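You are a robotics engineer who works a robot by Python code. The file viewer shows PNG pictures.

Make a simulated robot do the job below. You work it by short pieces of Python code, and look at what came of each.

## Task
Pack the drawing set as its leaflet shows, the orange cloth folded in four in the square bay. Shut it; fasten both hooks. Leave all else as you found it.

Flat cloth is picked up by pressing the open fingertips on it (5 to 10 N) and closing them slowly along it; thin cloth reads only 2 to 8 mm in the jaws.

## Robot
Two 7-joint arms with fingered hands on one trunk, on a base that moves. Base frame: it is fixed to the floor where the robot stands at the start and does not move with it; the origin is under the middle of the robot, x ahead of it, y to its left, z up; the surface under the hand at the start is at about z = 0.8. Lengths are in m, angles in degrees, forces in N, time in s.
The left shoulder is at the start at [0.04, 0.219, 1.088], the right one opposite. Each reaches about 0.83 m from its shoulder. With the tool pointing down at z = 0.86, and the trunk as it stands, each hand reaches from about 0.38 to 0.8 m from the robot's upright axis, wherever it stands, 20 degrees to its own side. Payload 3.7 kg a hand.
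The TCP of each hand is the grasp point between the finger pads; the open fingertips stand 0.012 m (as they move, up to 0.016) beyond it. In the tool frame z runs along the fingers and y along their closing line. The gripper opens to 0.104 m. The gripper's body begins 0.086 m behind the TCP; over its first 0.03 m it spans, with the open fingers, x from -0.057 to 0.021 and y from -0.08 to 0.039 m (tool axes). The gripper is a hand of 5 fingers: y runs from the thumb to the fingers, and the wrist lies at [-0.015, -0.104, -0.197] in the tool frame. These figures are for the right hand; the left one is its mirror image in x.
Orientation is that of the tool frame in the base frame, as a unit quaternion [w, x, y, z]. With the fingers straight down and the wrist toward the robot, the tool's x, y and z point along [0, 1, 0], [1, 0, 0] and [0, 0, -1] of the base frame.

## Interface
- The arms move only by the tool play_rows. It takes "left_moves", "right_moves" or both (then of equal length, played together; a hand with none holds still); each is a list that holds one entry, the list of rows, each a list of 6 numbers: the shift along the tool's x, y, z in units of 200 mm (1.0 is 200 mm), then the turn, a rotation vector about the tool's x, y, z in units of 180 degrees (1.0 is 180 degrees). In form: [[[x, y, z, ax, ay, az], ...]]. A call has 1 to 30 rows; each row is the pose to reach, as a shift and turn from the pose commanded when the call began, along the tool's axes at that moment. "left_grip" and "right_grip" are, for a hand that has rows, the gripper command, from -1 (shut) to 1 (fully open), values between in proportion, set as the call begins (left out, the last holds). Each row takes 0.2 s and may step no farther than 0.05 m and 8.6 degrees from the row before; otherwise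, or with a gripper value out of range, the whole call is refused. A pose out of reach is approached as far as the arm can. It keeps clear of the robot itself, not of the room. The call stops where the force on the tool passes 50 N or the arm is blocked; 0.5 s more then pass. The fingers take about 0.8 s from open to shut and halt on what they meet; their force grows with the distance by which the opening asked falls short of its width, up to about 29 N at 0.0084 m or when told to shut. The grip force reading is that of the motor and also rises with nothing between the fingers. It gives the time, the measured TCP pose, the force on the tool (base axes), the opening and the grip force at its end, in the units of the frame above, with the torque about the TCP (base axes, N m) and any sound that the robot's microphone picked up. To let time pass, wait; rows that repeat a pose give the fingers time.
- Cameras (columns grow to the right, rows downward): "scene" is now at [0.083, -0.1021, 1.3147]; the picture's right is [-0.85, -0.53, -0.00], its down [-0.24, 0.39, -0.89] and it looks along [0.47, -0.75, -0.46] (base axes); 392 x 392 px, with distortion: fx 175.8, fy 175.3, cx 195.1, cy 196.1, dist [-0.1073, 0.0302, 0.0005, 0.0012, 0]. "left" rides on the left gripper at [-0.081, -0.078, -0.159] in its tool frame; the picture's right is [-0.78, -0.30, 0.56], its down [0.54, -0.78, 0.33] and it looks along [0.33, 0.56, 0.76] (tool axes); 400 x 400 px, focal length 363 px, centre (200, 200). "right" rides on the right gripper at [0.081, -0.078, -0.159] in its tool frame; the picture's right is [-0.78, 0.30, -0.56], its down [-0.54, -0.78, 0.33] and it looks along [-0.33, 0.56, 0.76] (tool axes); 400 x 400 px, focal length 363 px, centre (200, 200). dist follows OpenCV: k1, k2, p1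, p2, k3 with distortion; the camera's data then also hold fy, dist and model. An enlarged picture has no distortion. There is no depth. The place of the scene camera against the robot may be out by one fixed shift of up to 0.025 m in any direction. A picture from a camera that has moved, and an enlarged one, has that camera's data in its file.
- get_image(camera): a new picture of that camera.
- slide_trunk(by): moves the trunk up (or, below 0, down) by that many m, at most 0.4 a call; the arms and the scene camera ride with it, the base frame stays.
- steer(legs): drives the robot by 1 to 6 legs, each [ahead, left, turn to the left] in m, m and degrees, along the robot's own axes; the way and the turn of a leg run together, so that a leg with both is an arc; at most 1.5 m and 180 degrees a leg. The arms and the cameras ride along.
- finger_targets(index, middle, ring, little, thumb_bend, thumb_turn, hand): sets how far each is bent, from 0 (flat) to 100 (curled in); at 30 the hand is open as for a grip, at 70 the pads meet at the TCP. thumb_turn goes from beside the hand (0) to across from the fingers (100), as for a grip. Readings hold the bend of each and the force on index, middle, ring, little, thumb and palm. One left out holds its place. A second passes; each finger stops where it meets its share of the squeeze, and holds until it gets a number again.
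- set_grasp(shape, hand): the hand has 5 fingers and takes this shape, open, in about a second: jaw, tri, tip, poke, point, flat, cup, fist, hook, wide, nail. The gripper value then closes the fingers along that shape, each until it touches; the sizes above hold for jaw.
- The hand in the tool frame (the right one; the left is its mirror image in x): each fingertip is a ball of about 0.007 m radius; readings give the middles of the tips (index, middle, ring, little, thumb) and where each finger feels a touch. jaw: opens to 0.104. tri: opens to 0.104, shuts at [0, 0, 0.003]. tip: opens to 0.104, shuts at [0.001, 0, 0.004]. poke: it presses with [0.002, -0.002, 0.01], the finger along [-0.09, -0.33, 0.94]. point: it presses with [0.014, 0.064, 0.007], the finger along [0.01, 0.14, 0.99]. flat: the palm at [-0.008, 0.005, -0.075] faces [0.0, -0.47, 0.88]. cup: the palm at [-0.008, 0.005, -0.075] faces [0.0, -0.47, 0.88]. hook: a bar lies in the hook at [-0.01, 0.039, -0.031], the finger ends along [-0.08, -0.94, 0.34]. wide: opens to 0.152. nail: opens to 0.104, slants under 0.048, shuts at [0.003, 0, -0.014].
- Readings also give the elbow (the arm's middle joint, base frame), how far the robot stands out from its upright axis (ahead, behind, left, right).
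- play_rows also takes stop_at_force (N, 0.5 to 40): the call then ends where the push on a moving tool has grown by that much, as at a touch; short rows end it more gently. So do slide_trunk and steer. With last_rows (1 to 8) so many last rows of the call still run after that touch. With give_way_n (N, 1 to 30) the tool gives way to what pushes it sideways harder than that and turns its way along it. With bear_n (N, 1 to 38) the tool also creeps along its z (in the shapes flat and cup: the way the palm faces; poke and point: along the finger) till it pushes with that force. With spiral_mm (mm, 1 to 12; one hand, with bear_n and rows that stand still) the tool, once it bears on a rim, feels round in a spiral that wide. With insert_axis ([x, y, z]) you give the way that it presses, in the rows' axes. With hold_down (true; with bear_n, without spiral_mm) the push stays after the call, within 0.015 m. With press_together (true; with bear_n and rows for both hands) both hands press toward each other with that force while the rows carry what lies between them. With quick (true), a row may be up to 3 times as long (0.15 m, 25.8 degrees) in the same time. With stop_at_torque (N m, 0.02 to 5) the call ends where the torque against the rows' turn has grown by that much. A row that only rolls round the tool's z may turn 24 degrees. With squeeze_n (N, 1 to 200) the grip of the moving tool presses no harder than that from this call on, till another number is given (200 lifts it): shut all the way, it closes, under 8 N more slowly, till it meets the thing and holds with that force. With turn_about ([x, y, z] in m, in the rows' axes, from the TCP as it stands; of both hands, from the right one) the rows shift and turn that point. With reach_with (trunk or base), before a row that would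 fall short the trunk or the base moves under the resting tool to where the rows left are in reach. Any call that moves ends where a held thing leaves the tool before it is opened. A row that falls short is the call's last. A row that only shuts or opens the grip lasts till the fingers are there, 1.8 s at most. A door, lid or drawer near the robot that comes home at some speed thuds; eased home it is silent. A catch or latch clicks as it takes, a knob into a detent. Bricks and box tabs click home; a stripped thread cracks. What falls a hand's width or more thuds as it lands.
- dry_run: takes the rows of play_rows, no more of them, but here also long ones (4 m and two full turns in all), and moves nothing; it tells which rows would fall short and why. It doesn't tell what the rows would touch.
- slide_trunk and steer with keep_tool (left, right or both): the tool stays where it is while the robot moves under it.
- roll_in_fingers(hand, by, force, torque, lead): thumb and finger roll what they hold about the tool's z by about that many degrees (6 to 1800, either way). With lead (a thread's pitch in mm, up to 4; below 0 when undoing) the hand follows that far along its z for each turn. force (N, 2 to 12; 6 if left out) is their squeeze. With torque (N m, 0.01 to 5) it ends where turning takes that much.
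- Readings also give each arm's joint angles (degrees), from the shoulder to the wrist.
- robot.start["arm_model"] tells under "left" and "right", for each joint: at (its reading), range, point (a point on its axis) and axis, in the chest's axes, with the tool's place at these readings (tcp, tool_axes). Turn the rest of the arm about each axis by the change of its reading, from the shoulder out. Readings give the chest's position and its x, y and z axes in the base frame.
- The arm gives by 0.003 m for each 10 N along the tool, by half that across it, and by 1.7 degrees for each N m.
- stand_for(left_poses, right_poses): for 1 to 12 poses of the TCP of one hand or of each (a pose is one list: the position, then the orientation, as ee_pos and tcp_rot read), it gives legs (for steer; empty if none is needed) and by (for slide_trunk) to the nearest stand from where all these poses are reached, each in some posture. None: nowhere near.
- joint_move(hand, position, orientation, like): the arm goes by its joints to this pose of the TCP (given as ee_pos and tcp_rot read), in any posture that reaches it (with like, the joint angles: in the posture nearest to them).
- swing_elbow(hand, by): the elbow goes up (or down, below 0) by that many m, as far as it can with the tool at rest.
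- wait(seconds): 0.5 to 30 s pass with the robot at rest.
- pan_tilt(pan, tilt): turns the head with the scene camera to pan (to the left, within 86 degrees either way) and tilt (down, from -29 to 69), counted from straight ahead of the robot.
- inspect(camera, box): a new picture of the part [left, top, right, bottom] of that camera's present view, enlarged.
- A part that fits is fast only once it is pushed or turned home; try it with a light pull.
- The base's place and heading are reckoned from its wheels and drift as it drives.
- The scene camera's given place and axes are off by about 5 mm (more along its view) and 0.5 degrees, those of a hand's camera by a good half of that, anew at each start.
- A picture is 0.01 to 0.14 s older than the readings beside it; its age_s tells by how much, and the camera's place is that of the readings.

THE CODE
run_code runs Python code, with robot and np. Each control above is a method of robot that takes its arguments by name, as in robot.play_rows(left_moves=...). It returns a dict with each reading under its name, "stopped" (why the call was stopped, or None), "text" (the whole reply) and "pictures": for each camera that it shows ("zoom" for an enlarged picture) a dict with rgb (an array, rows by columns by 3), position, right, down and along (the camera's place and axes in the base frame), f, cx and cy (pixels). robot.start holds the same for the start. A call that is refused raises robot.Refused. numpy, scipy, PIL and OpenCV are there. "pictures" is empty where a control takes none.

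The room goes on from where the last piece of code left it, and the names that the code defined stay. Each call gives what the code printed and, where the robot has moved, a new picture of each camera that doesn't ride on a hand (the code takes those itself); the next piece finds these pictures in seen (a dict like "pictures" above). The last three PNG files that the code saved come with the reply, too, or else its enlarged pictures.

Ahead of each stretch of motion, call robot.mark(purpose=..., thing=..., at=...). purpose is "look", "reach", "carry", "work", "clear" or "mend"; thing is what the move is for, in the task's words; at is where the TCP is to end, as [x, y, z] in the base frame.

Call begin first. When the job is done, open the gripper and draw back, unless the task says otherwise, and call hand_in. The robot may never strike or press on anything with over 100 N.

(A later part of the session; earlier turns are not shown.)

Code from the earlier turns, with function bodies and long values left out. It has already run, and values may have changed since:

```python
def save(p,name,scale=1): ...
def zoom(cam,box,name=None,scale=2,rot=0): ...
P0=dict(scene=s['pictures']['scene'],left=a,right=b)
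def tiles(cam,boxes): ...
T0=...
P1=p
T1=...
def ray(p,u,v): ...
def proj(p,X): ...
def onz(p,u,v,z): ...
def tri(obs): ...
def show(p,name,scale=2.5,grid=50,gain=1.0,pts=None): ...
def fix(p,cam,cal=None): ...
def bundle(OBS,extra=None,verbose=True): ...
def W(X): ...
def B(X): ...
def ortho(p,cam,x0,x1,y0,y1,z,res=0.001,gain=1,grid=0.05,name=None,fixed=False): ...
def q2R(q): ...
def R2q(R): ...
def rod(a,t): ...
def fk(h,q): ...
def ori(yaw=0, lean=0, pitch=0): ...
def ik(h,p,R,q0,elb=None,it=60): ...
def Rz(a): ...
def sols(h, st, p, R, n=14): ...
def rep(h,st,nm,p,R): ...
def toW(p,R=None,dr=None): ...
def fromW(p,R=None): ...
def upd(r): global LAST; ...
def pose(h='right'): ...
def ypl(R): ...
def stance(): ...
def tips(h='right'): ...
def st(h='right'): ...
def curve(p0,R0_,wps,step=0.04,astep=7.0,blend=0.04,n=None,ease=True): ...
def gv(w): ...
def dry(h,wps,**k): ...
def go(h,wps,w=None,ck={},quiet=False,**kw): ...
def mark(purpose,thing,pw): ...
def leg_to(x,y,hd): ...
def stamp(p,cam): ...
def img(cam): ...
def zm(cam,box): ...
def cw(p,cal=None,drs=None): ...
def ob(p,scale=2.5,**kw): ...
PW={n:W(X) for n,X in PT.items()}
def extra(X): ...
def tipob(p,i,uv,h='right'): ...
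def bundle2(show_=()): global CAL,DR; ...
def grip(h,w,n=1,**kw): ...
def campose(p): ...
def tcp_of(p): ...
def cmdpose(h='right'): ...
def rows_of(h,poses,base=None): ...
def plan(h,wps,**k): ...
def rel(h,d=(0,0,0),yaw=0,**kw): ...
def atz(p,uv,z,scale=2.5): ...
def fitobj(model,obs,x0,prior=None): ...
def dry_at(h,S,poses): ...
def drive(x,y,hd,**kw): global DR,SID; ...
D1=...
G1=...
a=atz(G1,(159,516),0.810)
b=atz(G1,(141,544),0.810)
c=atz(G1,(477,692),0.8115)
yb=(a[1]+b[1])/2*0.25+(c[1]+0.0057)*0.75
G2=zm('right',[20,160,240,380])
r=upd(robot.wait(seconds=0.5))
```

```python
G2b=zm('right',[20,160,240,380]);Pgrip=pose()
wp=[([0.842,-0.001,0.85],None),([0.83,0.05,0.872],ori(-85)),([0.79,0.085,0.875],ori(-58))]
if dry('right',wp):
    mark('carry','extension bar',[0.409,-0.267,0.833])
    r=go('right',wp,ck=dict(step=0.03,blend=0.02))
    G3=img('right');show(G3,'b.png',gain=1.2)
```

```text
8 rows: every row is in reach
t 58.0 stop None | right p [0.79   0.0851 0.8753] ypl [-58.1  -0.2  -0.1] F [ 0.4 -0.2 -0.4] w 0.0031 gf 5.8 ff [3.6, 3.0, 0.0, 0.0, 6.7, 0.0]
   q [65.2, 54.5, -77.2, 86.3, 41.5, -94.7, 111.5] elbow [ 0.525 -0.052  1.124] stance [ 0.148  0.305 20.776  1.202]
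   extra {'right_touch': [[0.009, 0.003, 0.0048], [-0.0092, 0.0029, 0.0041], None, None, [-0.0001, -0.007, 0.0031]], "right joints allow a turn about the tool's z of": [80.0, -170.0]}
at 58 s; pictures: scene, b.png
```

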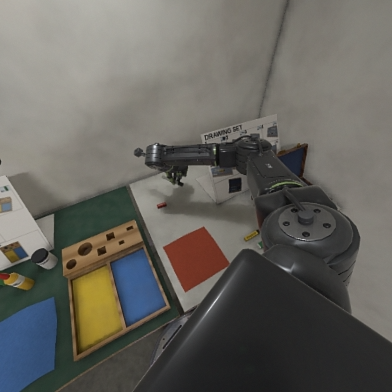

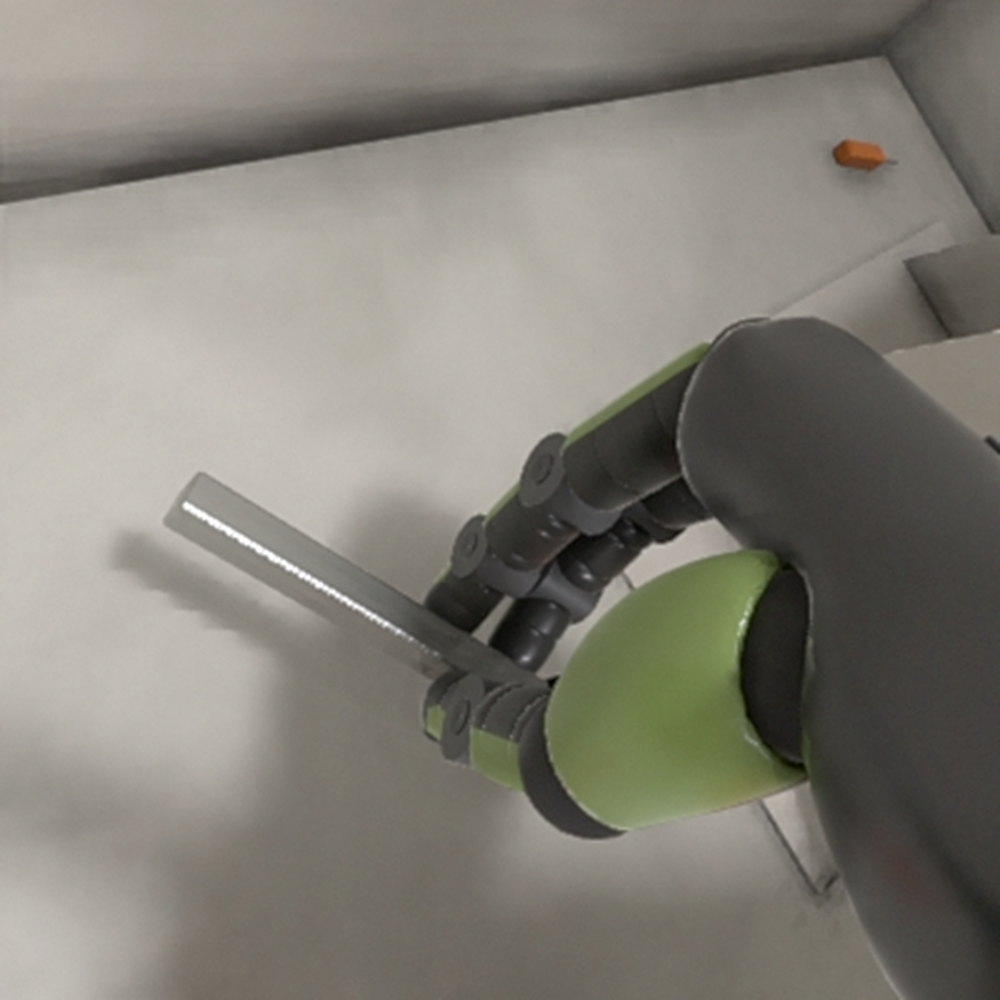

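```python
G4=zm('right',[320,0,400,80]);show(G4,'a.png',gain=1.3)
G5=zm('right',[300,50,400,150]);show(G5,'b.png',gain=1.3)
wp=[([0.59,0.03,0.875],ori(-30)),([0.475,-0.13,0.868],ori(0)),([0.4125,-0.268,0.845],ori(0))]
if dry('right',wp):
    r=go('right',wp)
    H1=img('right');show(H1,'c.png',gain=1.5)
```

```text
16 rows: every row is in reach
t 62.3 stop None | right p [ 0.4116 -0.2693  0.8464] ypl [ 0.2  0.  -0.2] F [0.3 0.9 0. ] w 0.0022 gf 6.1 ff [3.4, 2.9, 0.0, 0.1, 6.4, 0.0]
   q [73.5, 138.8, -125.3, 98.3, -20.4, 18.8, 98.1] elbow [ 0.138 -0.173  1.258] stance [ 0.148  0.305 20.776  1.202]
   extra {'right_touch': [[0.0081, 0.0027, 0.0039], [-0.0087, 0.0031, 0.0044], None, None, [0.0004, -0.0059, 0.0044]], "right joints allow a turn about the tool's z of": [180.0, -360.0]}
at 62 s; pictures: scene, a.png, b.png, c.png
```

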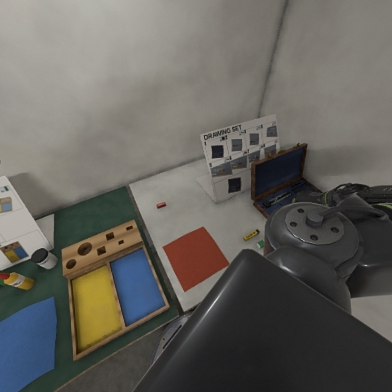

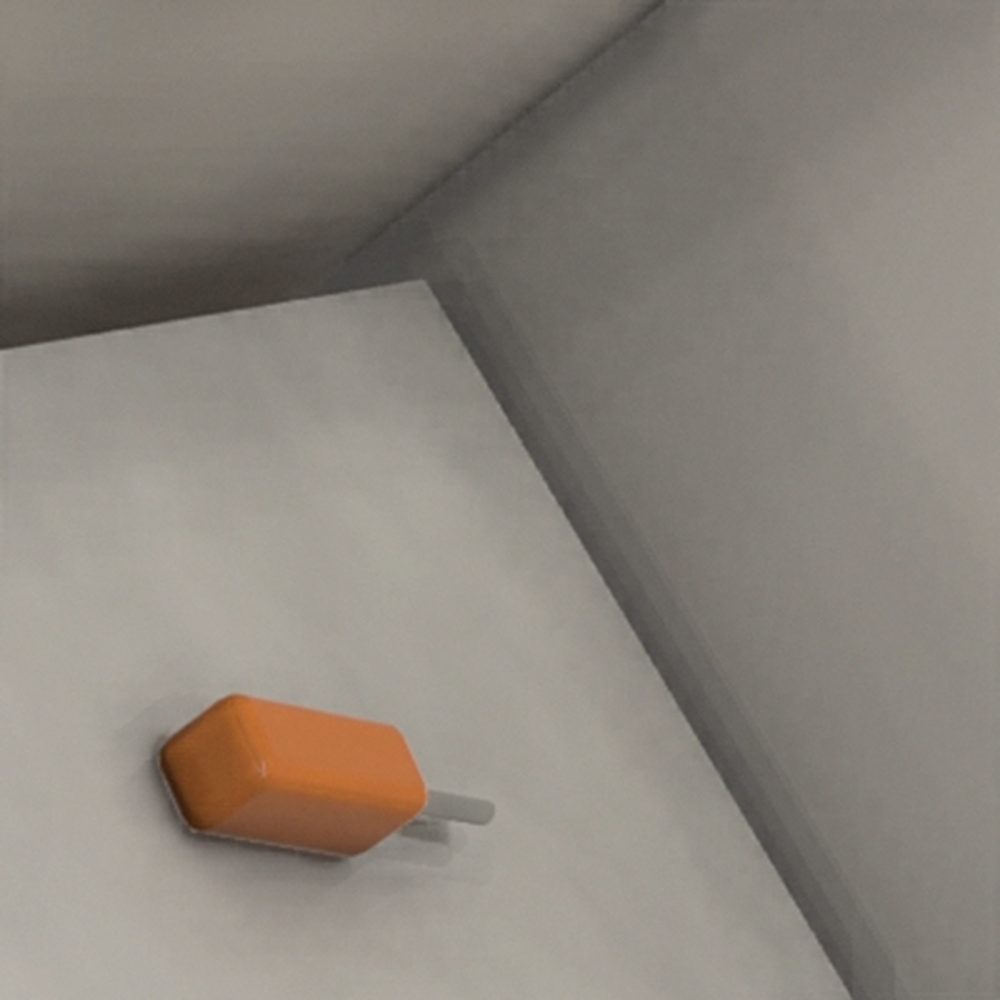

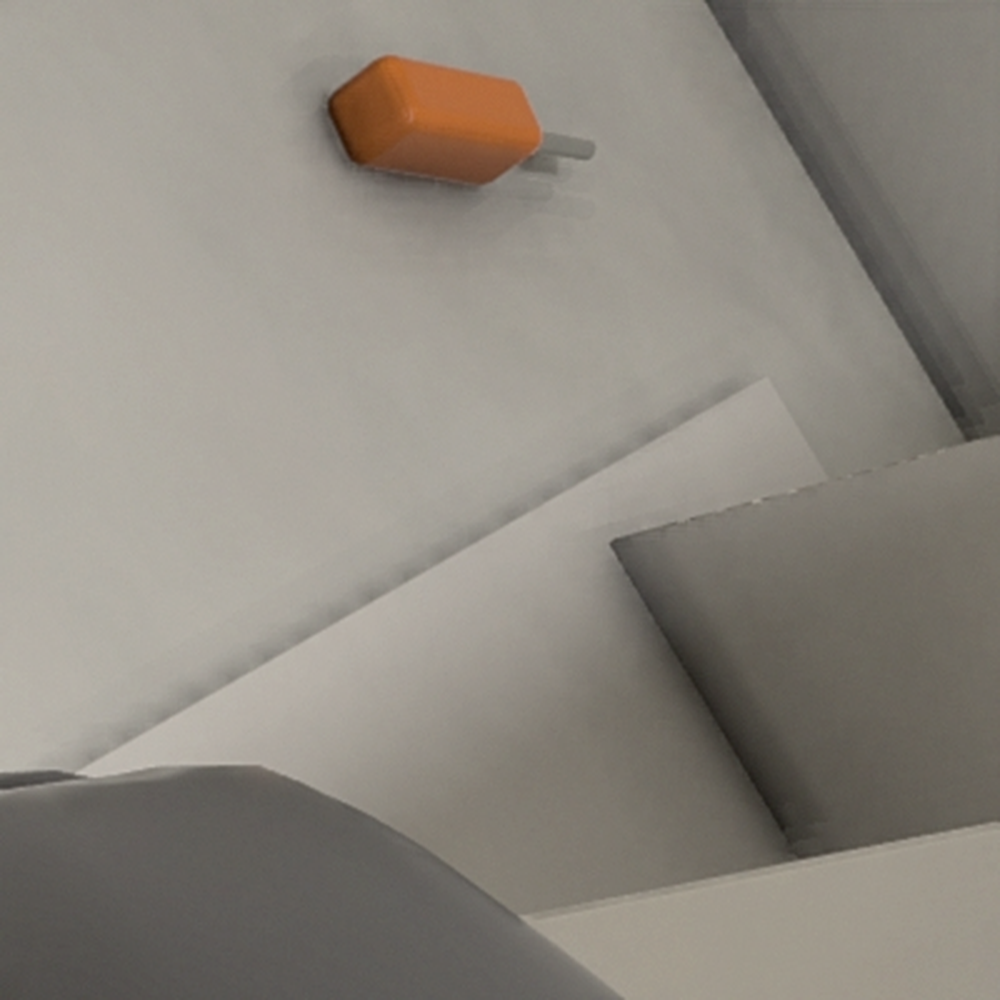

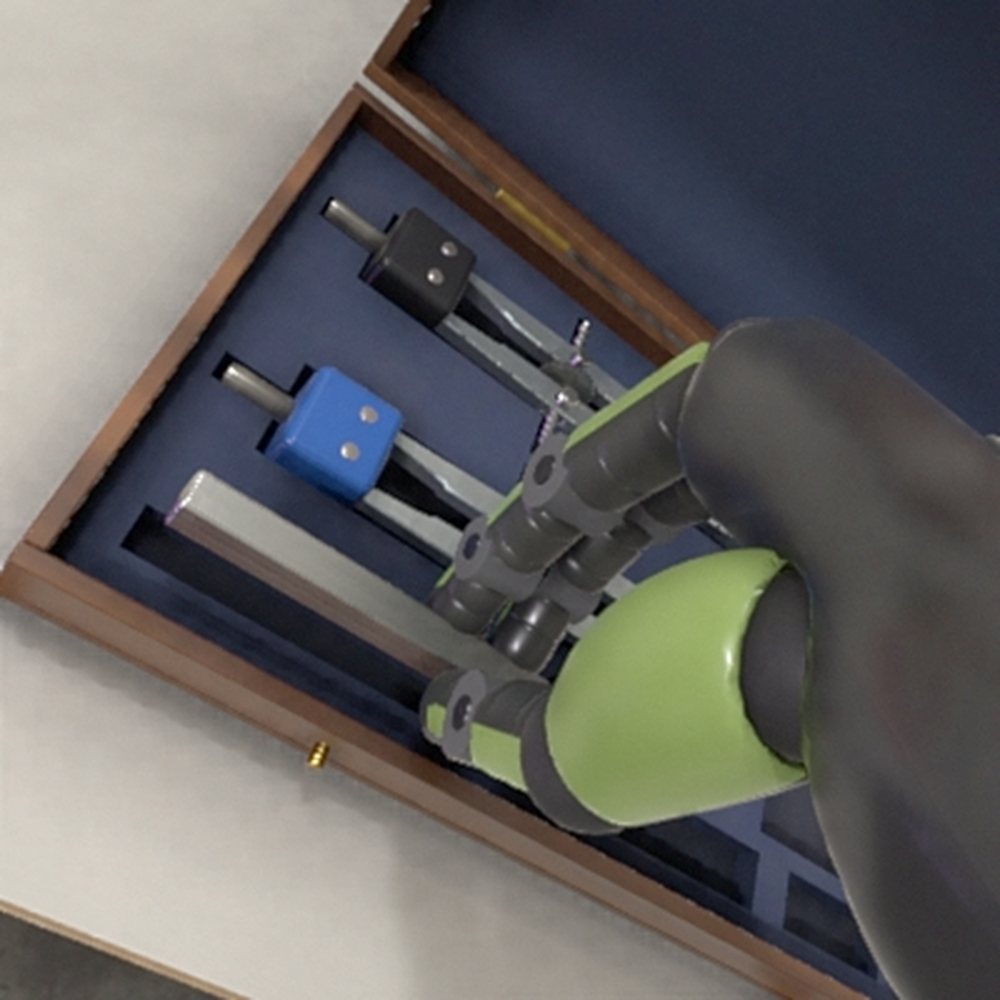

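```python
H2=zm('right',[30,160,230,360]);show(H2,'a.png',gain=1.7)
show(G2b,'b.png',gain=1.2)
print('sd bottom',atz(G4,(160,758),0.8),atz(G4,(195,831),0.8),atz(G4,(350,857),0.8),'top',atz(G4,(236,694),0.812),atz(G4,(264,772),0.812),atz(G4,(396,726),0.812),atz(G4,(429,797),0.812),'tip',atz(G4,(492,812),0.806))
print('table corner',atz(G4,(424,280),0.799),atz(G4,(852,998),0.799),'plate',atz(G5,(767,378),0.802),'strut',atz(G5,(610,541),0.802))
# vertical line of the room corner
rs=[ray(cw(G4),u/2.5,v/2.5) for u,v in ((660,5),(330,275))]+[ray(cw(P1),880/2.5,130/2.5),ray(cw(D1),690/2.5,130/2.5),ray(cw(P0['scene']),425/2.5,250/2.5)]
A=[];b=[]
for o,d in rs:
    n=np.array([-d[1],d[0]]);n/=np.linalg.norm(n);A.append(n);b.append(n@o[:2])
c=np.linalg.lstsq(np.array(A),np.array(b),rcond=None)[0];print('room corner',c,np.array(A)@c-b)
```

```text
sd bottom [ 0.8988 -0.3625  0.8   ] [ 0.889  -0.3605  0.8   ] [ 0.8796 -0.3943  0.8   ] top [ 0.8991 -0.3603  0.812 ] [ 0.8892 -0.3559  0.812 ] [ 0.8895 -0.395   0.812 ] [ 0.8798 -0.3927  0.812 ] tip [ 0.877  -0.4228  0.806 ]
table corner [ 0.954  -0.5168  0.799 ] [ 0.8359 -0.5169  0.799 ] plate [ 0.8325 -0.4467  0.802 ] strut [ 0.8218 -0.3647  0.802 ]
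room corner [ 0.9644 -0.5319] [-0.0016 -0.0019 -0.0105  0.0095  0.0039]
at 62 s; pictures: a.png, b.png
```

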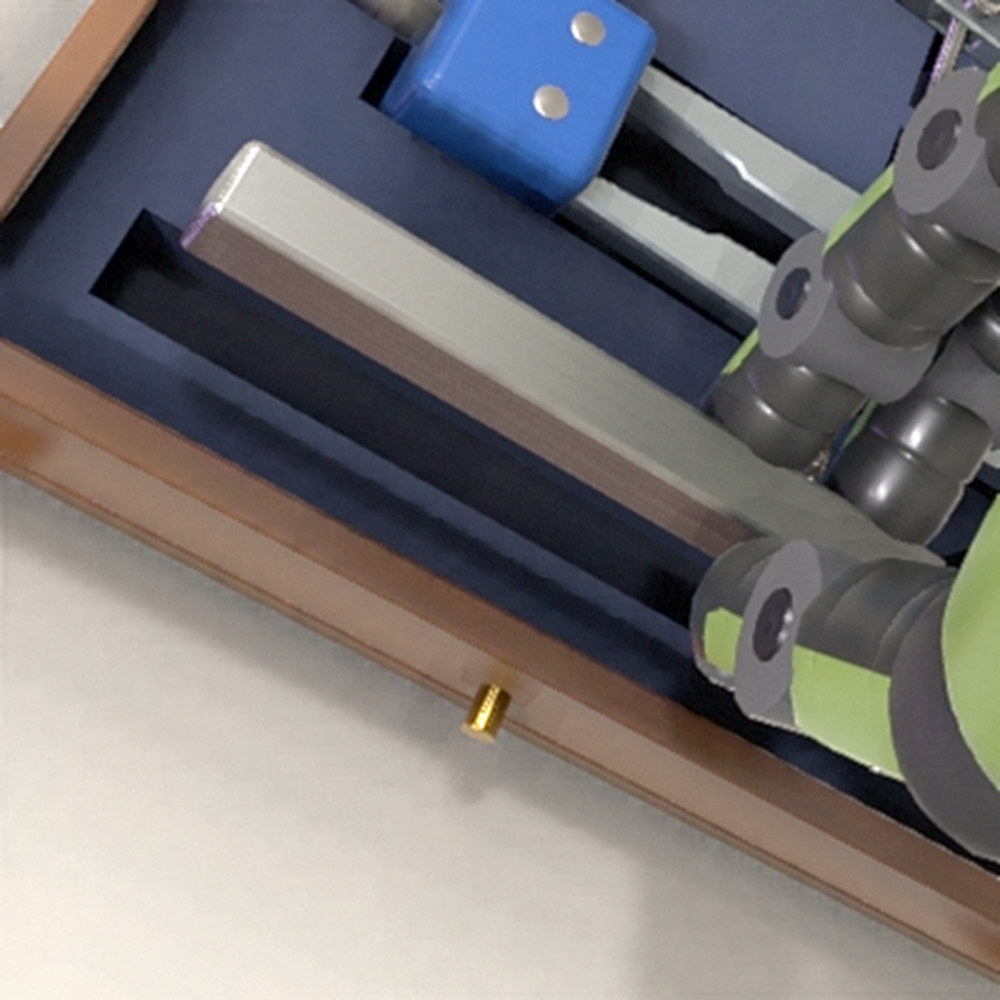

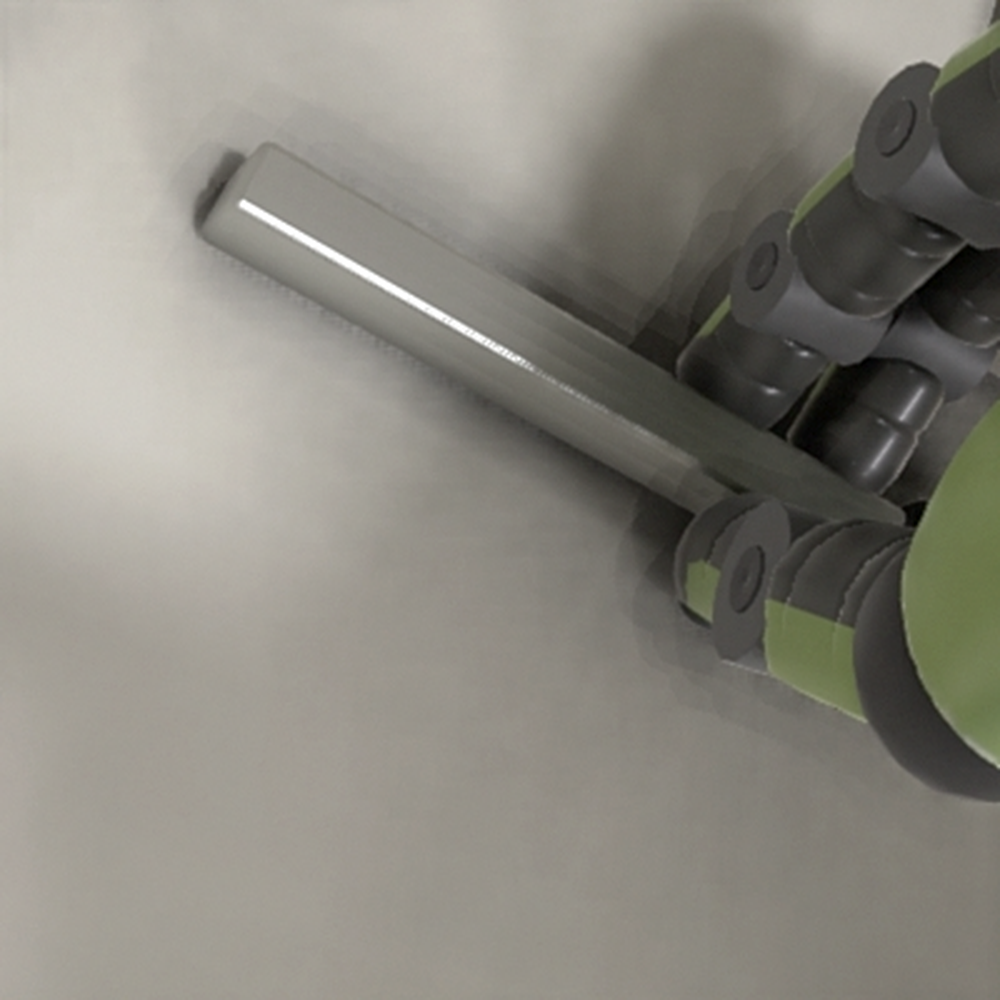

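```python
def tool_of(p,X):
    tp,tR=tcp_of(p);return tR.T@(X-tp)
def world_of(p,Xt):
    tp,tR=tcp_of(p);return tp+tR@Xt
ptsG=[atz(G2b,(268,141),0.810),atz(G2b,(238,200),0.810),atz(G2b,(199,232),0.7995),atz(G2b,(903,510),0.810)]
ptsT=[tool_of(G2b,X) for X in ptsG];print(np.array(ptsT))
for Xt,uv in zip(ptsT,[(257,139),(218,208),(181,243),(946,563)]):
    Xw=world_of(H2,Xt);print(Xw,atz(H2,uv,Xw[2]))
for uv in [(145,208),(89,291),(690,630),(700,547)]: print(atz(H2,uv,0.8128))
print(pose()[0],cmdpose()[0])
H3=zm('scene',[255,180,315,230]);show(H3,'a.png',gain=2)
```

```text
[[ 0.07    0.001   0.0021]
 [ 0.0694 -0.0065  0.0022]
 [ 0.0704 -0.0071  0.0127]
 [-0.0172  0.0032  0.0024]]
[ 0.4122 -0.1988  0.8424] [ 0.4143 -0.1989  0.8424]
[ 0.4047 -0.1994  0.8425] [ 0.4061 -0.1993  0.8425]
[ 0.404  -0.1984  0.832 ] [ 0.4057 -0.1988  0.832 ]
[ 0.4144 -0.286   0.8419] [ 0.4144 -0.2864  0.8419]
[ 0.4154 -0.1948  0.8128]
[ 0.4042 -0.1947  0.8128]
[ 0.404  -0.2727  0.8128]
[ 0.4137 -0.2701  0.8128]
[ 0.4116 -0.2693  0.8464] [ 0.4132 -0.269   0.8453]
at 62 s; pictures: scene, a.png
```

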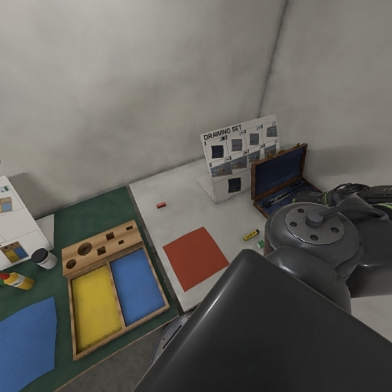

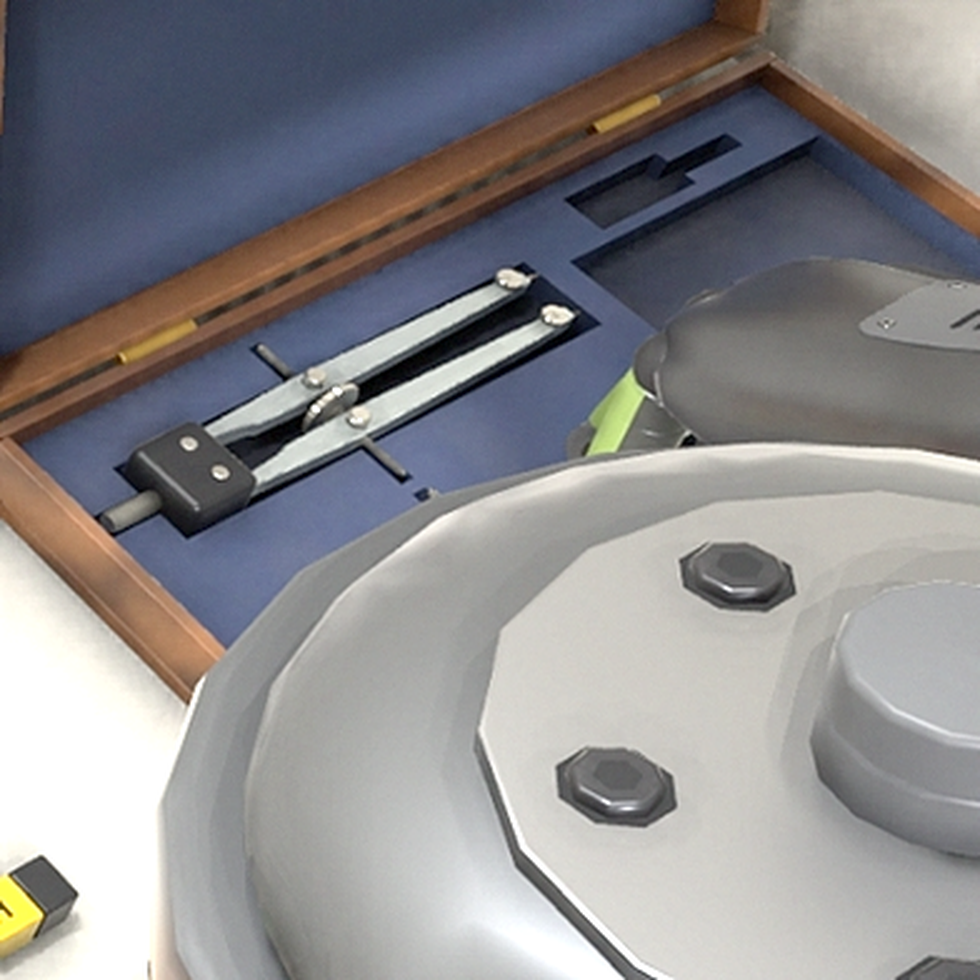

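```python
goal=pose()[0][:2]+[-0.0004,0.0025]
p,R=cmdpose();R=Rz(0.1)@R
r=go('right',[(np.r_[goal+[0.0008,0],0.835],R)],ck=dict(n=3))
e=goal-pose()[0][:2];print(e)
p,R=cmdpose()
r=go('right',[(np.r_[p[:2]+e*0.8,0.8295],R)],ck=dict(n=3),stop_at_force=1.5)
H4=zm('right',[30,160,230,360]);show(H4,'a.png',gain=1.7)
```

```text
t 63.2 stop None | right p [ 0.4106 -0.2658  0.8361] ypl [-0.  -0.1 -0.1] F [ 0.2 -0.9 -1.2] w 0.0022 gf 5.7 ff [3.4, 2.9, 0.0, 0.0, 6.4, 0.0]
   q [75.0, 138.4, -127.0, 98.3, -20.5, 17.6, 97.5] elbow [ 0.136 -0.173  1.252] stance [ 0.148  0.305 20.776  1.202]
   extra {'right_touch': [[0.0078, 0.0033, 0.0041], [-0.0084, 0.0032, 0.0036], None, None, [-0.0007, -0.0062, 0.0042]], "right joints allow a turn about the tool's z of": [170.0, -360.0]}
[ 0.0006 -0.0011]
t 64.2 stop None | right p [ 0.4142 -0.2663  0.83  ] ypl [ 0.2  0.  -0.2] F [ 0.2  0.2 -0.2] w 0.0022 gf 6.1 ff [3.5, 3.1, 0.0, 0.0, 6.5, 0.0]
   q [76.1, 137.7, -127.8, 97.3, -20.5, 17.5, 97.1] elbow [ 0.139 -0.172  1.247] stance [ 0.148  0.305 20.776  1.202]
   extra {'right_touch': [[0.0078, 0.0022, 0.0042], [-0.0092, 0.0031, 0.0042], None, None, [-0.0002, -0.0059, 0.0046]], "right joints allow a turn about the tool's z of": [170.0, -360.0]}
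at 64 s; pictures: scene, a.png
```

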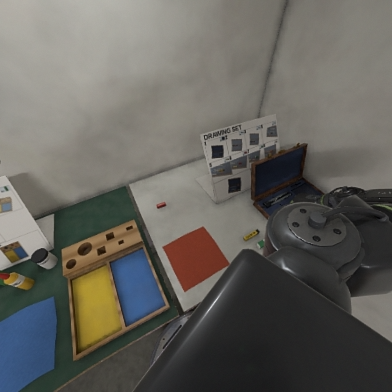

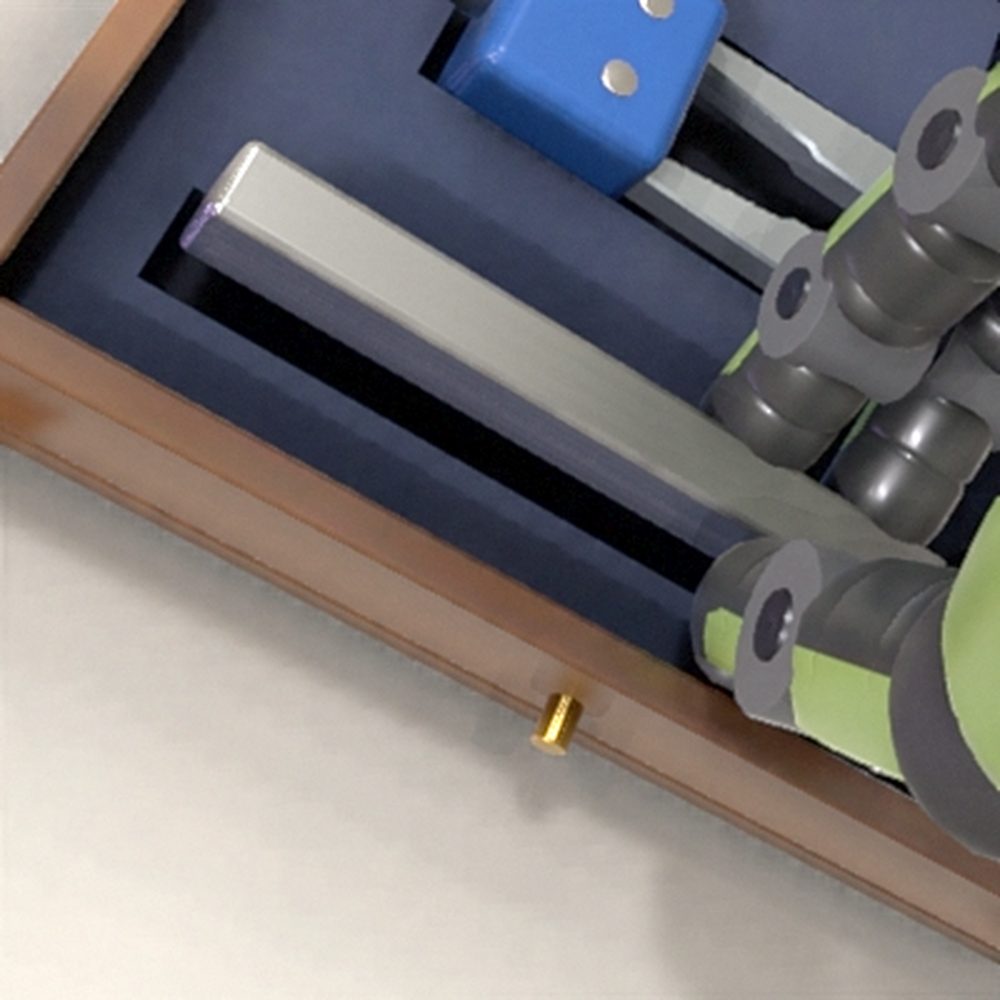

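```python
BT=[]
for Xt,uv in zip(ptsT,[(257,139),(218,208),(181,243),(946,563)]):
    Xw=world_of(H4,Xt);BT.append(tool_of(H4,atz(H4,uv,Xw[2])));print(atz(H4,uv,Xw[2]))
for uv in [(193,187),(137,274),(695,594)]: print(atz(H4,uv,0.8128))
print(pose()[0],cmdpose()[0],tcp_of(H4)[0])
```

```text
[ 0.4174 -0.1977  0.8296]
[ 0.4091 -0.198   0.8296]
[ 0.4088 -0.1975  0.8191]
[ 0.4175 -0.2852  0.829 ]
[ 0.4175 -0.1959  0.8128]
[ 0.4063 -0.1959  0.8128]
[ 0.4061 -0.2648  0.8128]
[ 0.4142 -0.2663  0.83  ] [ 0.4125 -0.2676  0.8295] [ 0.4143 -0.2675  0.8315]
at 64 s; pictures: scene
```

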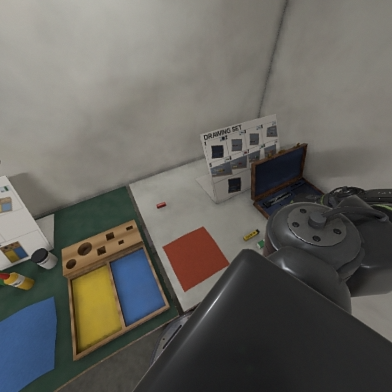

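```python
r=rel('right',[-0.0017,0.0003,0],ck=dict(n=1))
H5=zm('right',[30,160,230,360]);show(H5,'a.png',gain=1.7)
```

```text
t 64.8 stop None | right p [ 0.4119 -0.2669  0.8295] ypl [ 0.2  0.  -0.2] F [ 1.9 -0.2  0. ] w 0.0023 gf 6.4 ff [3.8, 3.4, 0.1, 0.0, 8.9, 0.0]
   q [76.3, 138.0, -128.0, 97.4, -20.5, 17.6, 96.9] elbow [ 0.138 -0.174  1.244] stance [ 0.148  0.305 20.776  1.202]
   extra {'right_touch': [[0.0073, 0.003, 0.0031], [-0.0085, 0.0035, 0.0045], None, None, [-0.0003, -0.0074, 0.0042]], "right joints allow a turn about the tool's z of": [170.0, -360.0]}
at 65 s; pictures: scene, a.png
```

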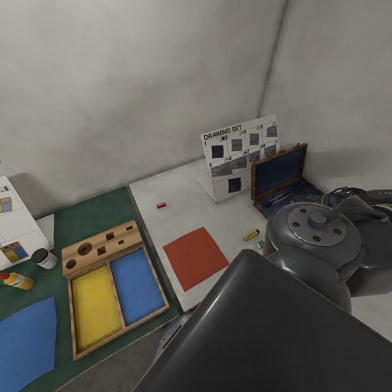

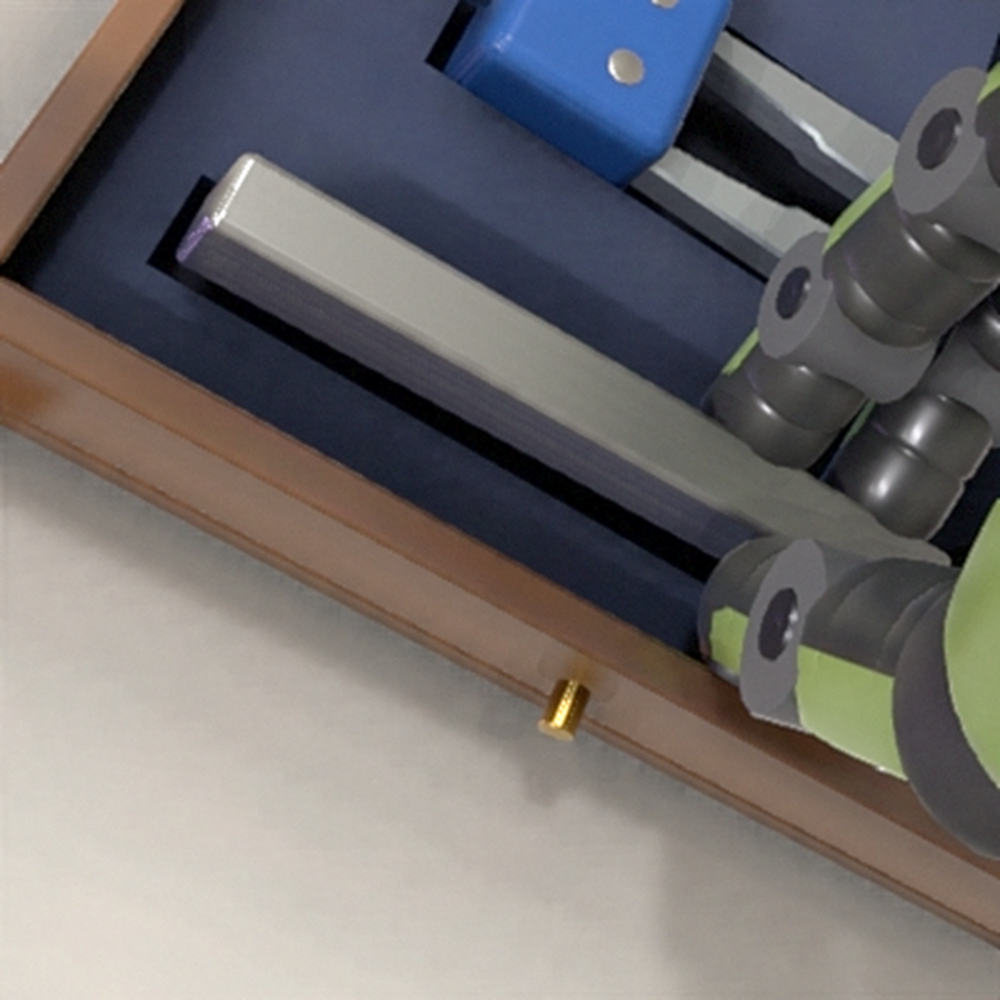

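```python
mark('clear','extension bar',[0.415,-0.26,0.875])
r=upd(robot.play_rows(right_moves=[rows_of('right',[(cmdpose()[0]+[0,0,z],cmdpose()[1]) for z in (0.0,0.001,0.004,0.012,0.028,0.040,0.045)])],right_grip=gv(0.012)));st()
H6=img('right');show(H6,'a.png',gain=1.7)
```

```text
t 67.3 stop None | right p [ 0.4122 -0.2666  0.874 ] ypl [-0.  -0.  -0.3] F [-0.  -0.4  0.4] w 0.0105 gf 0.0 ff [0.1, 0.0, 0.0, 0.1, 0.0, 0.1]
   q [67.8, 140.5, -120.5, 101.3, -18.5, 19.7, 99.1] elbow [ 0.138 -0.167  1.281] stance [ 0.148  0.305 20.776  1.202]
   extra {"right joints allow a turn about the tool's z of": [180.0, -360.0]}
at 67 s; pictures: scene, a.png
```

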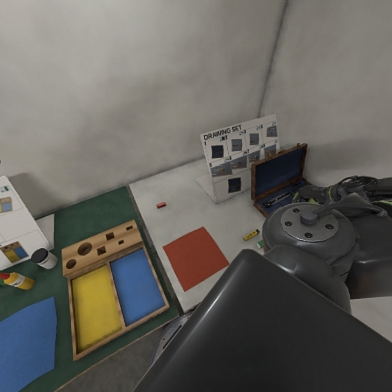

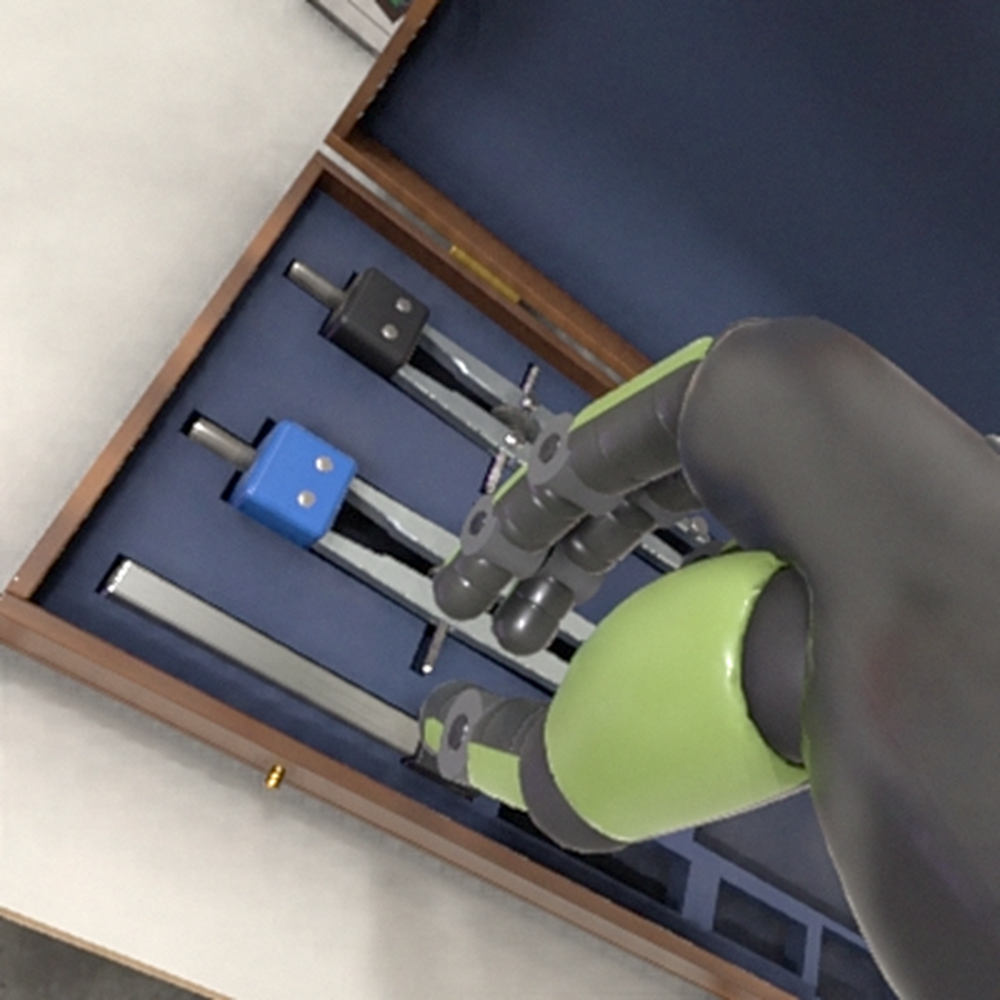

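```python
for p_ in T1+T0: p_.setdefault('cam','scene');p_.setdefault('sid',0);p_.setdefault('heading',-0.2)
bl=atz(T1[5],(195,425),0.799);br=atz(T1[5],(650,440),0.799);print('leads bottom front',bl,br)
for z in (0.811,0.812,0.813): print(z,[atz(T1[5],uv,z)[:2] for uv in [(197,300),(196,376),(656,317),(666,394)]])
print('eraser bottom front',atz(T1[5],(403,734),0.799),atz(T1[5],(584,746),0.799))
for z in (0.810,0.811,0.812): print(z,[atz(T1[5],uv,z)[:2] for uv in [(375,566),(378,686),(682,586),(695,711)]])
print([ (n,PW[n].round(4)) for n in ('pt_a','pt_b','pt_d','pt_e','ld_bl','ld_br','ld_fr','pts_bl','pts_br','pts_fr','er_bl')])
def dryp(h,poses): print(robot.dry_run(**{h+'_moves':[rows_of(h,[(np.array(p,float),R) for p,R in poses])]})['text'].split('\n')[0][:400])
dryp('right',[([0.43,-0.17,0.87],ori(0)),([0.44,-0.07,0.845],ori(2)),([0.44,-0.07,0.813],ori(2)),([0.44,-0.1,0.86],ori(2)),([0.41,-0.35,0.86],ori(0)),([0.41,-0.35,0.83],ori(0)),([0.42,-0.3,0.87],ori(0)),([0.50,-0.1,0.87],ori(0)),([0.6,0.08,0.87],ori(0)),([0.745,0.18,0.815],ori(0)),([0.6,0.08,0.87],ori(0)),([0.48,-0.12,0.87],ori(0)),([0.41,-0.42,0.83],ori(0))])
```

```text
leads bottom front [ 0.4317 -0.0346  0.799 ] [ 0.433  -0.1039  0.799 ]
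0.811 [array([ 0.4464, -0.0343]), array([ 0.4327, -0.0337]), array([ 0.4472, -0.1044]), array([ 0.4335, -0.1042])]
0.812 [array([ 0.4457, -0.0342]), array([ 0.4321, -0.0336]), array([ 0.4465, -0.1041]), array([ 0.4328, -0.1039])]
0.813 [array([ 0.4451, -0.0341]), array([ 0.4314, -0.0335]), array([ 0.4458, -0.1039]), array([ 0.4322, -0.1037])]
eraser bottom front [ 0.3821 -0.0626  0.799 ] [ 0.3817 -0.0883  0.799 ]
0.81 [array([ 0.4025, -0.0586]), array([ 0.3834, -0.0577]), array([ 0.4018, -0.1027]), array([ 0.3821, -0.102 ])]
0.811 [array([ 0.4019, -0.0584]), array([ 0.3829, -0.0575]), array([ 0.4012, -0.1025]), array([ 0.3815, -0.1018])]
0.812 [array([ 0.4014, -0.0583]), array([ 0.3823, -0.0574]), array([ 0.4006, -0.1022]), array([ 0.381 , -0.1015])]
[('pt_a', array([0.7522, 0.1966, 0.8125])), ('pt_b', array([0.749 , 0.1574, 0.8127])), ('pt_d', array([0.7395, 0.1974, 0.7996])), ('pt_e', array([0.7361, 0.1584, 0.7998])), ('ld_bl', array([ 0.416 , -0.315 ,  0.8128])), ('ld_br', array([ 0.4161, -0.387 ,  0.8128])), ('ld_fr', array([ 0.3985, -0.3845,  0.8162])), ('pts_bl', array([ 0.416 , -0.4003,  0.8128])), ('pts_br', array([ 0.4149, -0.4406,  0.8152])), ('pts_fr', array([ 0.4011, -0.4446,  0.8105])), ('er_bl', array([ 0.4208, -0.4522,  0.8098]))]
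every row is in reach
at 67 s; pictures: scene
```

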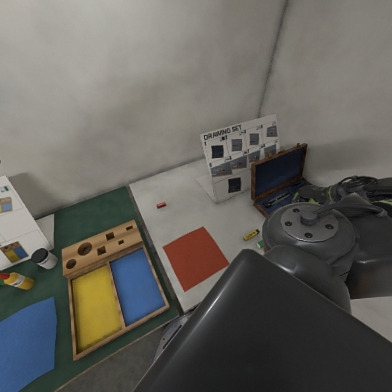

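```python
wp=[([0.425,-0.16,0.872],ori(0)),([0.441,-0.069,0.84],ori(0.6))]
if dry('right',wp):
    mark('reach','leads box',[0.441,-0.069,0.814])
    r=go('right',wp,w=0.022)
    I1=img('right');show(I1,'a.png',gain=1.2)
```

```text
7 rows: every row is in reach
t 69.1 stop None | right p [ 0.4433 -0.0706  0.8395] ypl [ 0.4 -0.  -0.3] F [ 0.2 -0.2  0.2] w 0.0198 gf 0.0 ff [0.1, 0.0, 0.1, 0.0, 0.1, 0.0]
   q [64.1, 128.5, -128.8, 135.4, -18.3, -24.7, 101.3] elbow [ 0.197 -0.188  1.271] stance [ 0.148  0.305 20.776  1.204]
   extra {"right joints allow a turn about the tool's z of": [40.0, -290.0]}
at 69 s; pictures: scene, a.png
```

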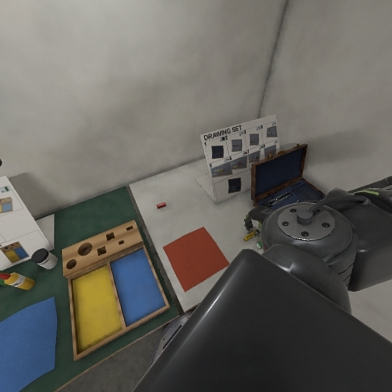

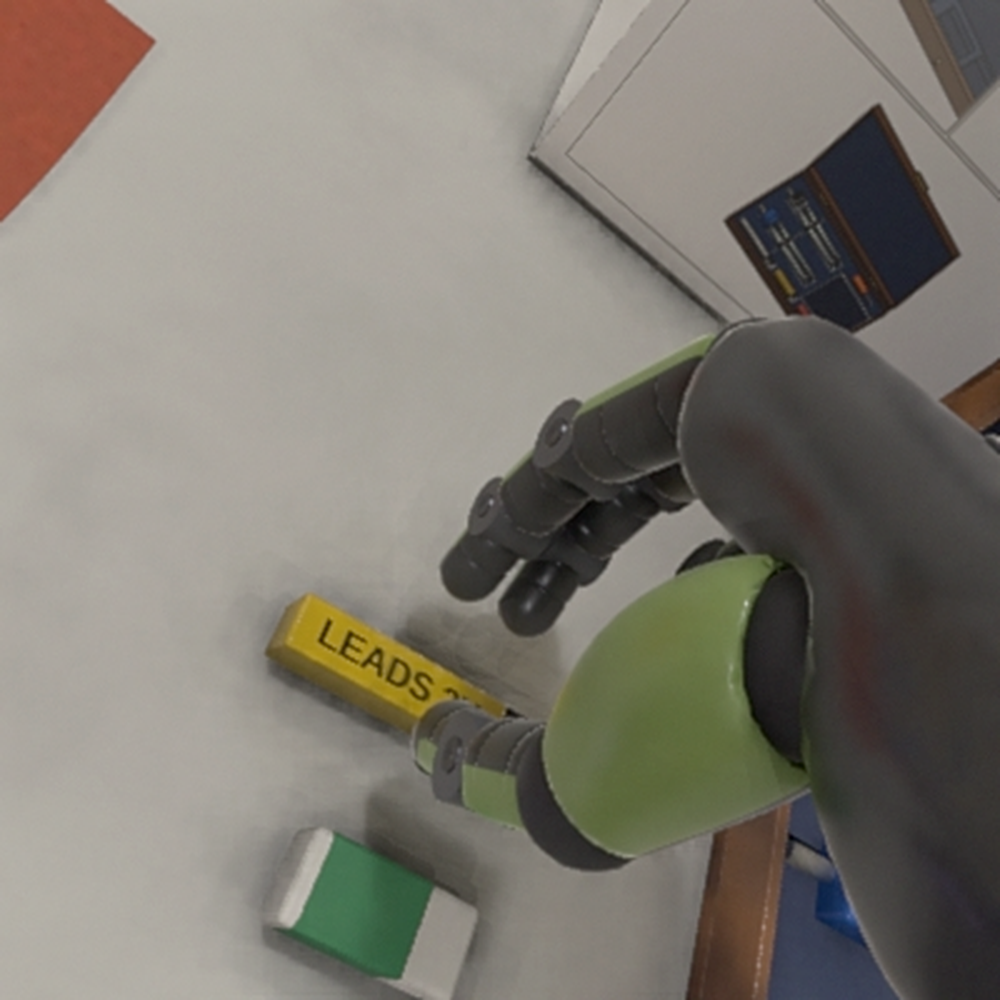

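```python
I2=zm('right',[95,220,215,400]);I3=zm('right',[280,30,400,150]);show(I3,'b.png',gain=1.3)
a=atz(I1,(308,593),0.8115);b=atz(I1,(285,641),0.8115);c=atz(I1,(506,705),0.8115);print(a,b,c,atz(I1,(265,655),0.799),atz(I1,(155,41),0.7995),PW['cl_br'],atz(I1,(530,156),0.801))
print([atz(I1,uv,0.811) for uv in [(309,825),(272,925),(479,909)]])
print(tcp_of(I1)[0],pose()[0],cmdpose()[0])
```

```text
[ 0.4466 -0.0371  0.8115] [ 0.4341 -0.0374  0.8115] [ 0.448  -0.0948  0.8115] [ 0.4335 -0.0377  0.799 ] [0.5682 0.0674 0.7995] [0.5667 0.069  0.7999] [ 0.637 -0.04   0.801]
[array([ 0.4022, -0.0597,  0.811 ]), array([ 0.3824, -0.0609,  0.811 ]), array([ 0.4023, -0.1051,  0.811 ])]
[ 0.4433 -0.0715  0.8395] [ 0.4433 -0.0706  0.8395] [ 0.4408 -0.0695  0.8397]
at 69 s; pictures: scene, b.png
```

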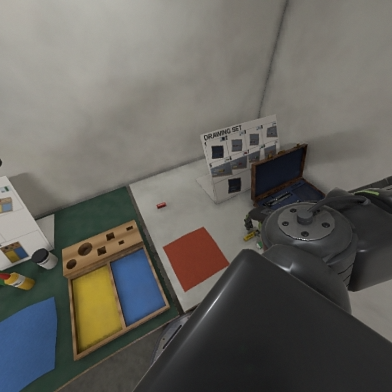

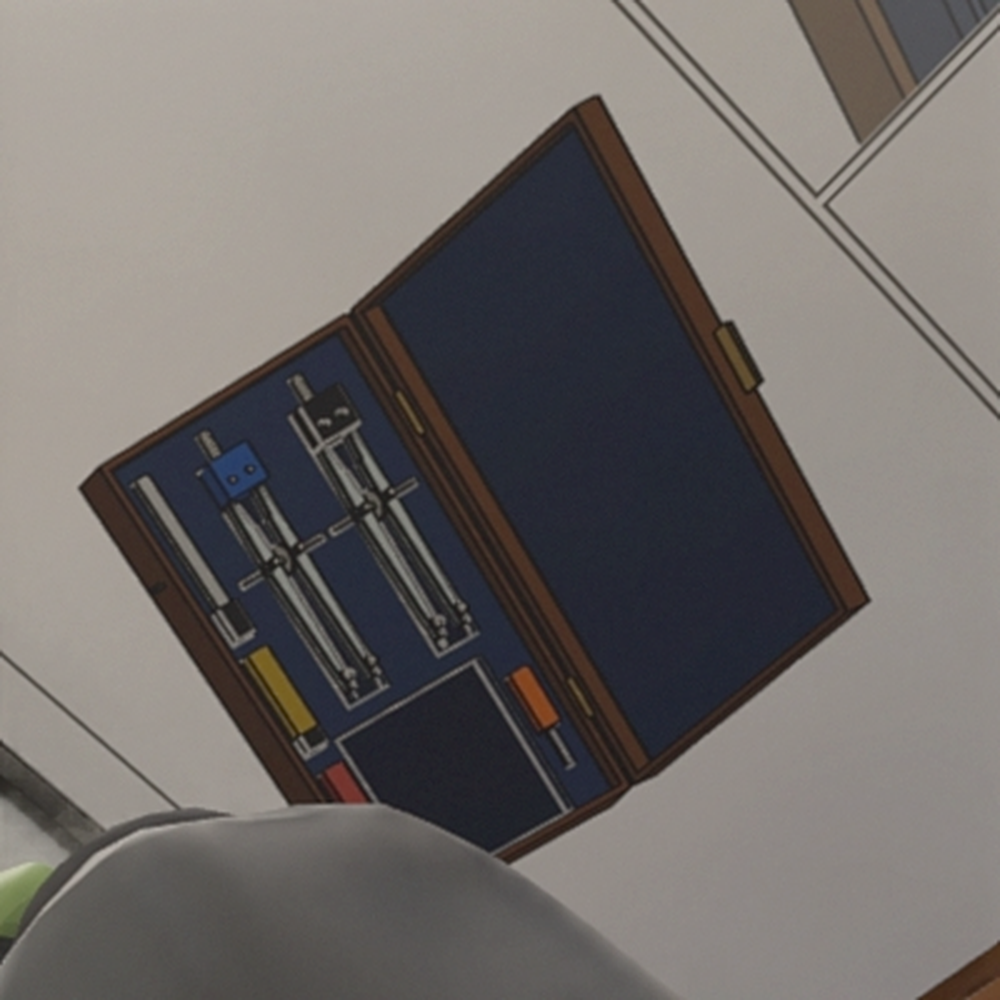

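```python
r=go('right',[([0.4422,-0.0705,0.8142],ori(1.0))],ck=dict(step=0.014))
r=grip('right',None,n=4,squeeze_n=6)
I4=zm('right',[90,190,250,350]);show(I4,'a.png',gain=1.2)
ff=r['right_finger forces']
if ff[4]>3 and ff[0]+ff[1]>3:
    wp=[([0.442,-0.075,0.85],None),([0.42,-0.2,0.862],ori(0)),([0.4135,-0.352,0.846],ori(0))]
    if dry('right',wp):
        mark('carry','leads box',[0.4125,-0.352,0.832])
        r=go('right',wp,ck=dict(blend=0.025))
        J1=zm('right',[50,170,270,390]);show(J1,'b.png',gain=1.7)
```

```text
t 70.3 stop None | right p [ 0.443  -0.0718  0.8144] ypl [0.8 0.  0.3] F [0.1 0.1 0.2] w 0.0198 gf 0.0 ff [0.0, 0.0, 0.0, 0.0, 0.0, 0.0]
   q [71.4, 126.4, -136.9, 131.7, -22.5, -25.7, 102.0] elbow [ 0.199 -0.194  1.247] stance [ 0.148  0.305 20.776  1.204]
   extra {"right joints allow a turn about the tool's z of": [90.0, -290.0]}
t 72.1 stop None | right p [ 0.443  -0.0718  0.8145] ypl [1.  0.  0.3] F [ 0.4 -0.4 -0.5] w 0.0099 gf 6.1 ff [2.9, 2.7, 0.0, 0.0, 5.7, 0.1]
   q [71.3, 126.4, -136.9, 131.7, -22.4, -25.6, 102.0] elbow [ 0.199 -0.194  1.247] stance [ 0.148  0.305 20.776  1.204]
   extra {'left_mean force': [-0.03, 0.11, 0.01], 'right_mean force': [0.05, 0.01, 0.19], 'right_touch': [[0.0088, 0.0063, 0.0041], [-0.0085, 0.0057, 0.0038], None, None, [0.0005, -0.008, 0.0033]], "right joints allow a turn about the tool's z of": [90.0, -290.0]}
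   tips [[0.0087, 0.0106, 0.0038], [-0.009, 0.0119, 0.0045], [-0.0254, -0.0067, -0.0631], [-0.0365, -0.0073, -0.0684], [0.0009, -0.0139, 0.0033]]
10 rows: every row is in reach
t 74.5 stop None | right p [ 0.4115 -0.3504  0.8429] ypl [ 0.1 -0.4 -0.3] F [ 0.6 -0.3  0.2] w 0.0099 gf 5.9 ff [2.9, 2.7, 0.0, 0.0, 5.5, 0.0]
   q [82.9, 133.4, -126.8, 75.3, -21.8, 34.4, 96.8] elbow [ 0.161 -0.188  1.219] stance [ 0.148  0.305 20.776  1.206]
   extra {'right_touch': [[0.0089, 0.0065, 0.0043], [-0.0093, 0.0061, 0.0037], None, None, [0.0, -0.008, 0.0029]], "right joints allow a turn about the tool's z of": [220.0, -70.0]}
at 74 s; pictures: scene, a.png, b.png
```

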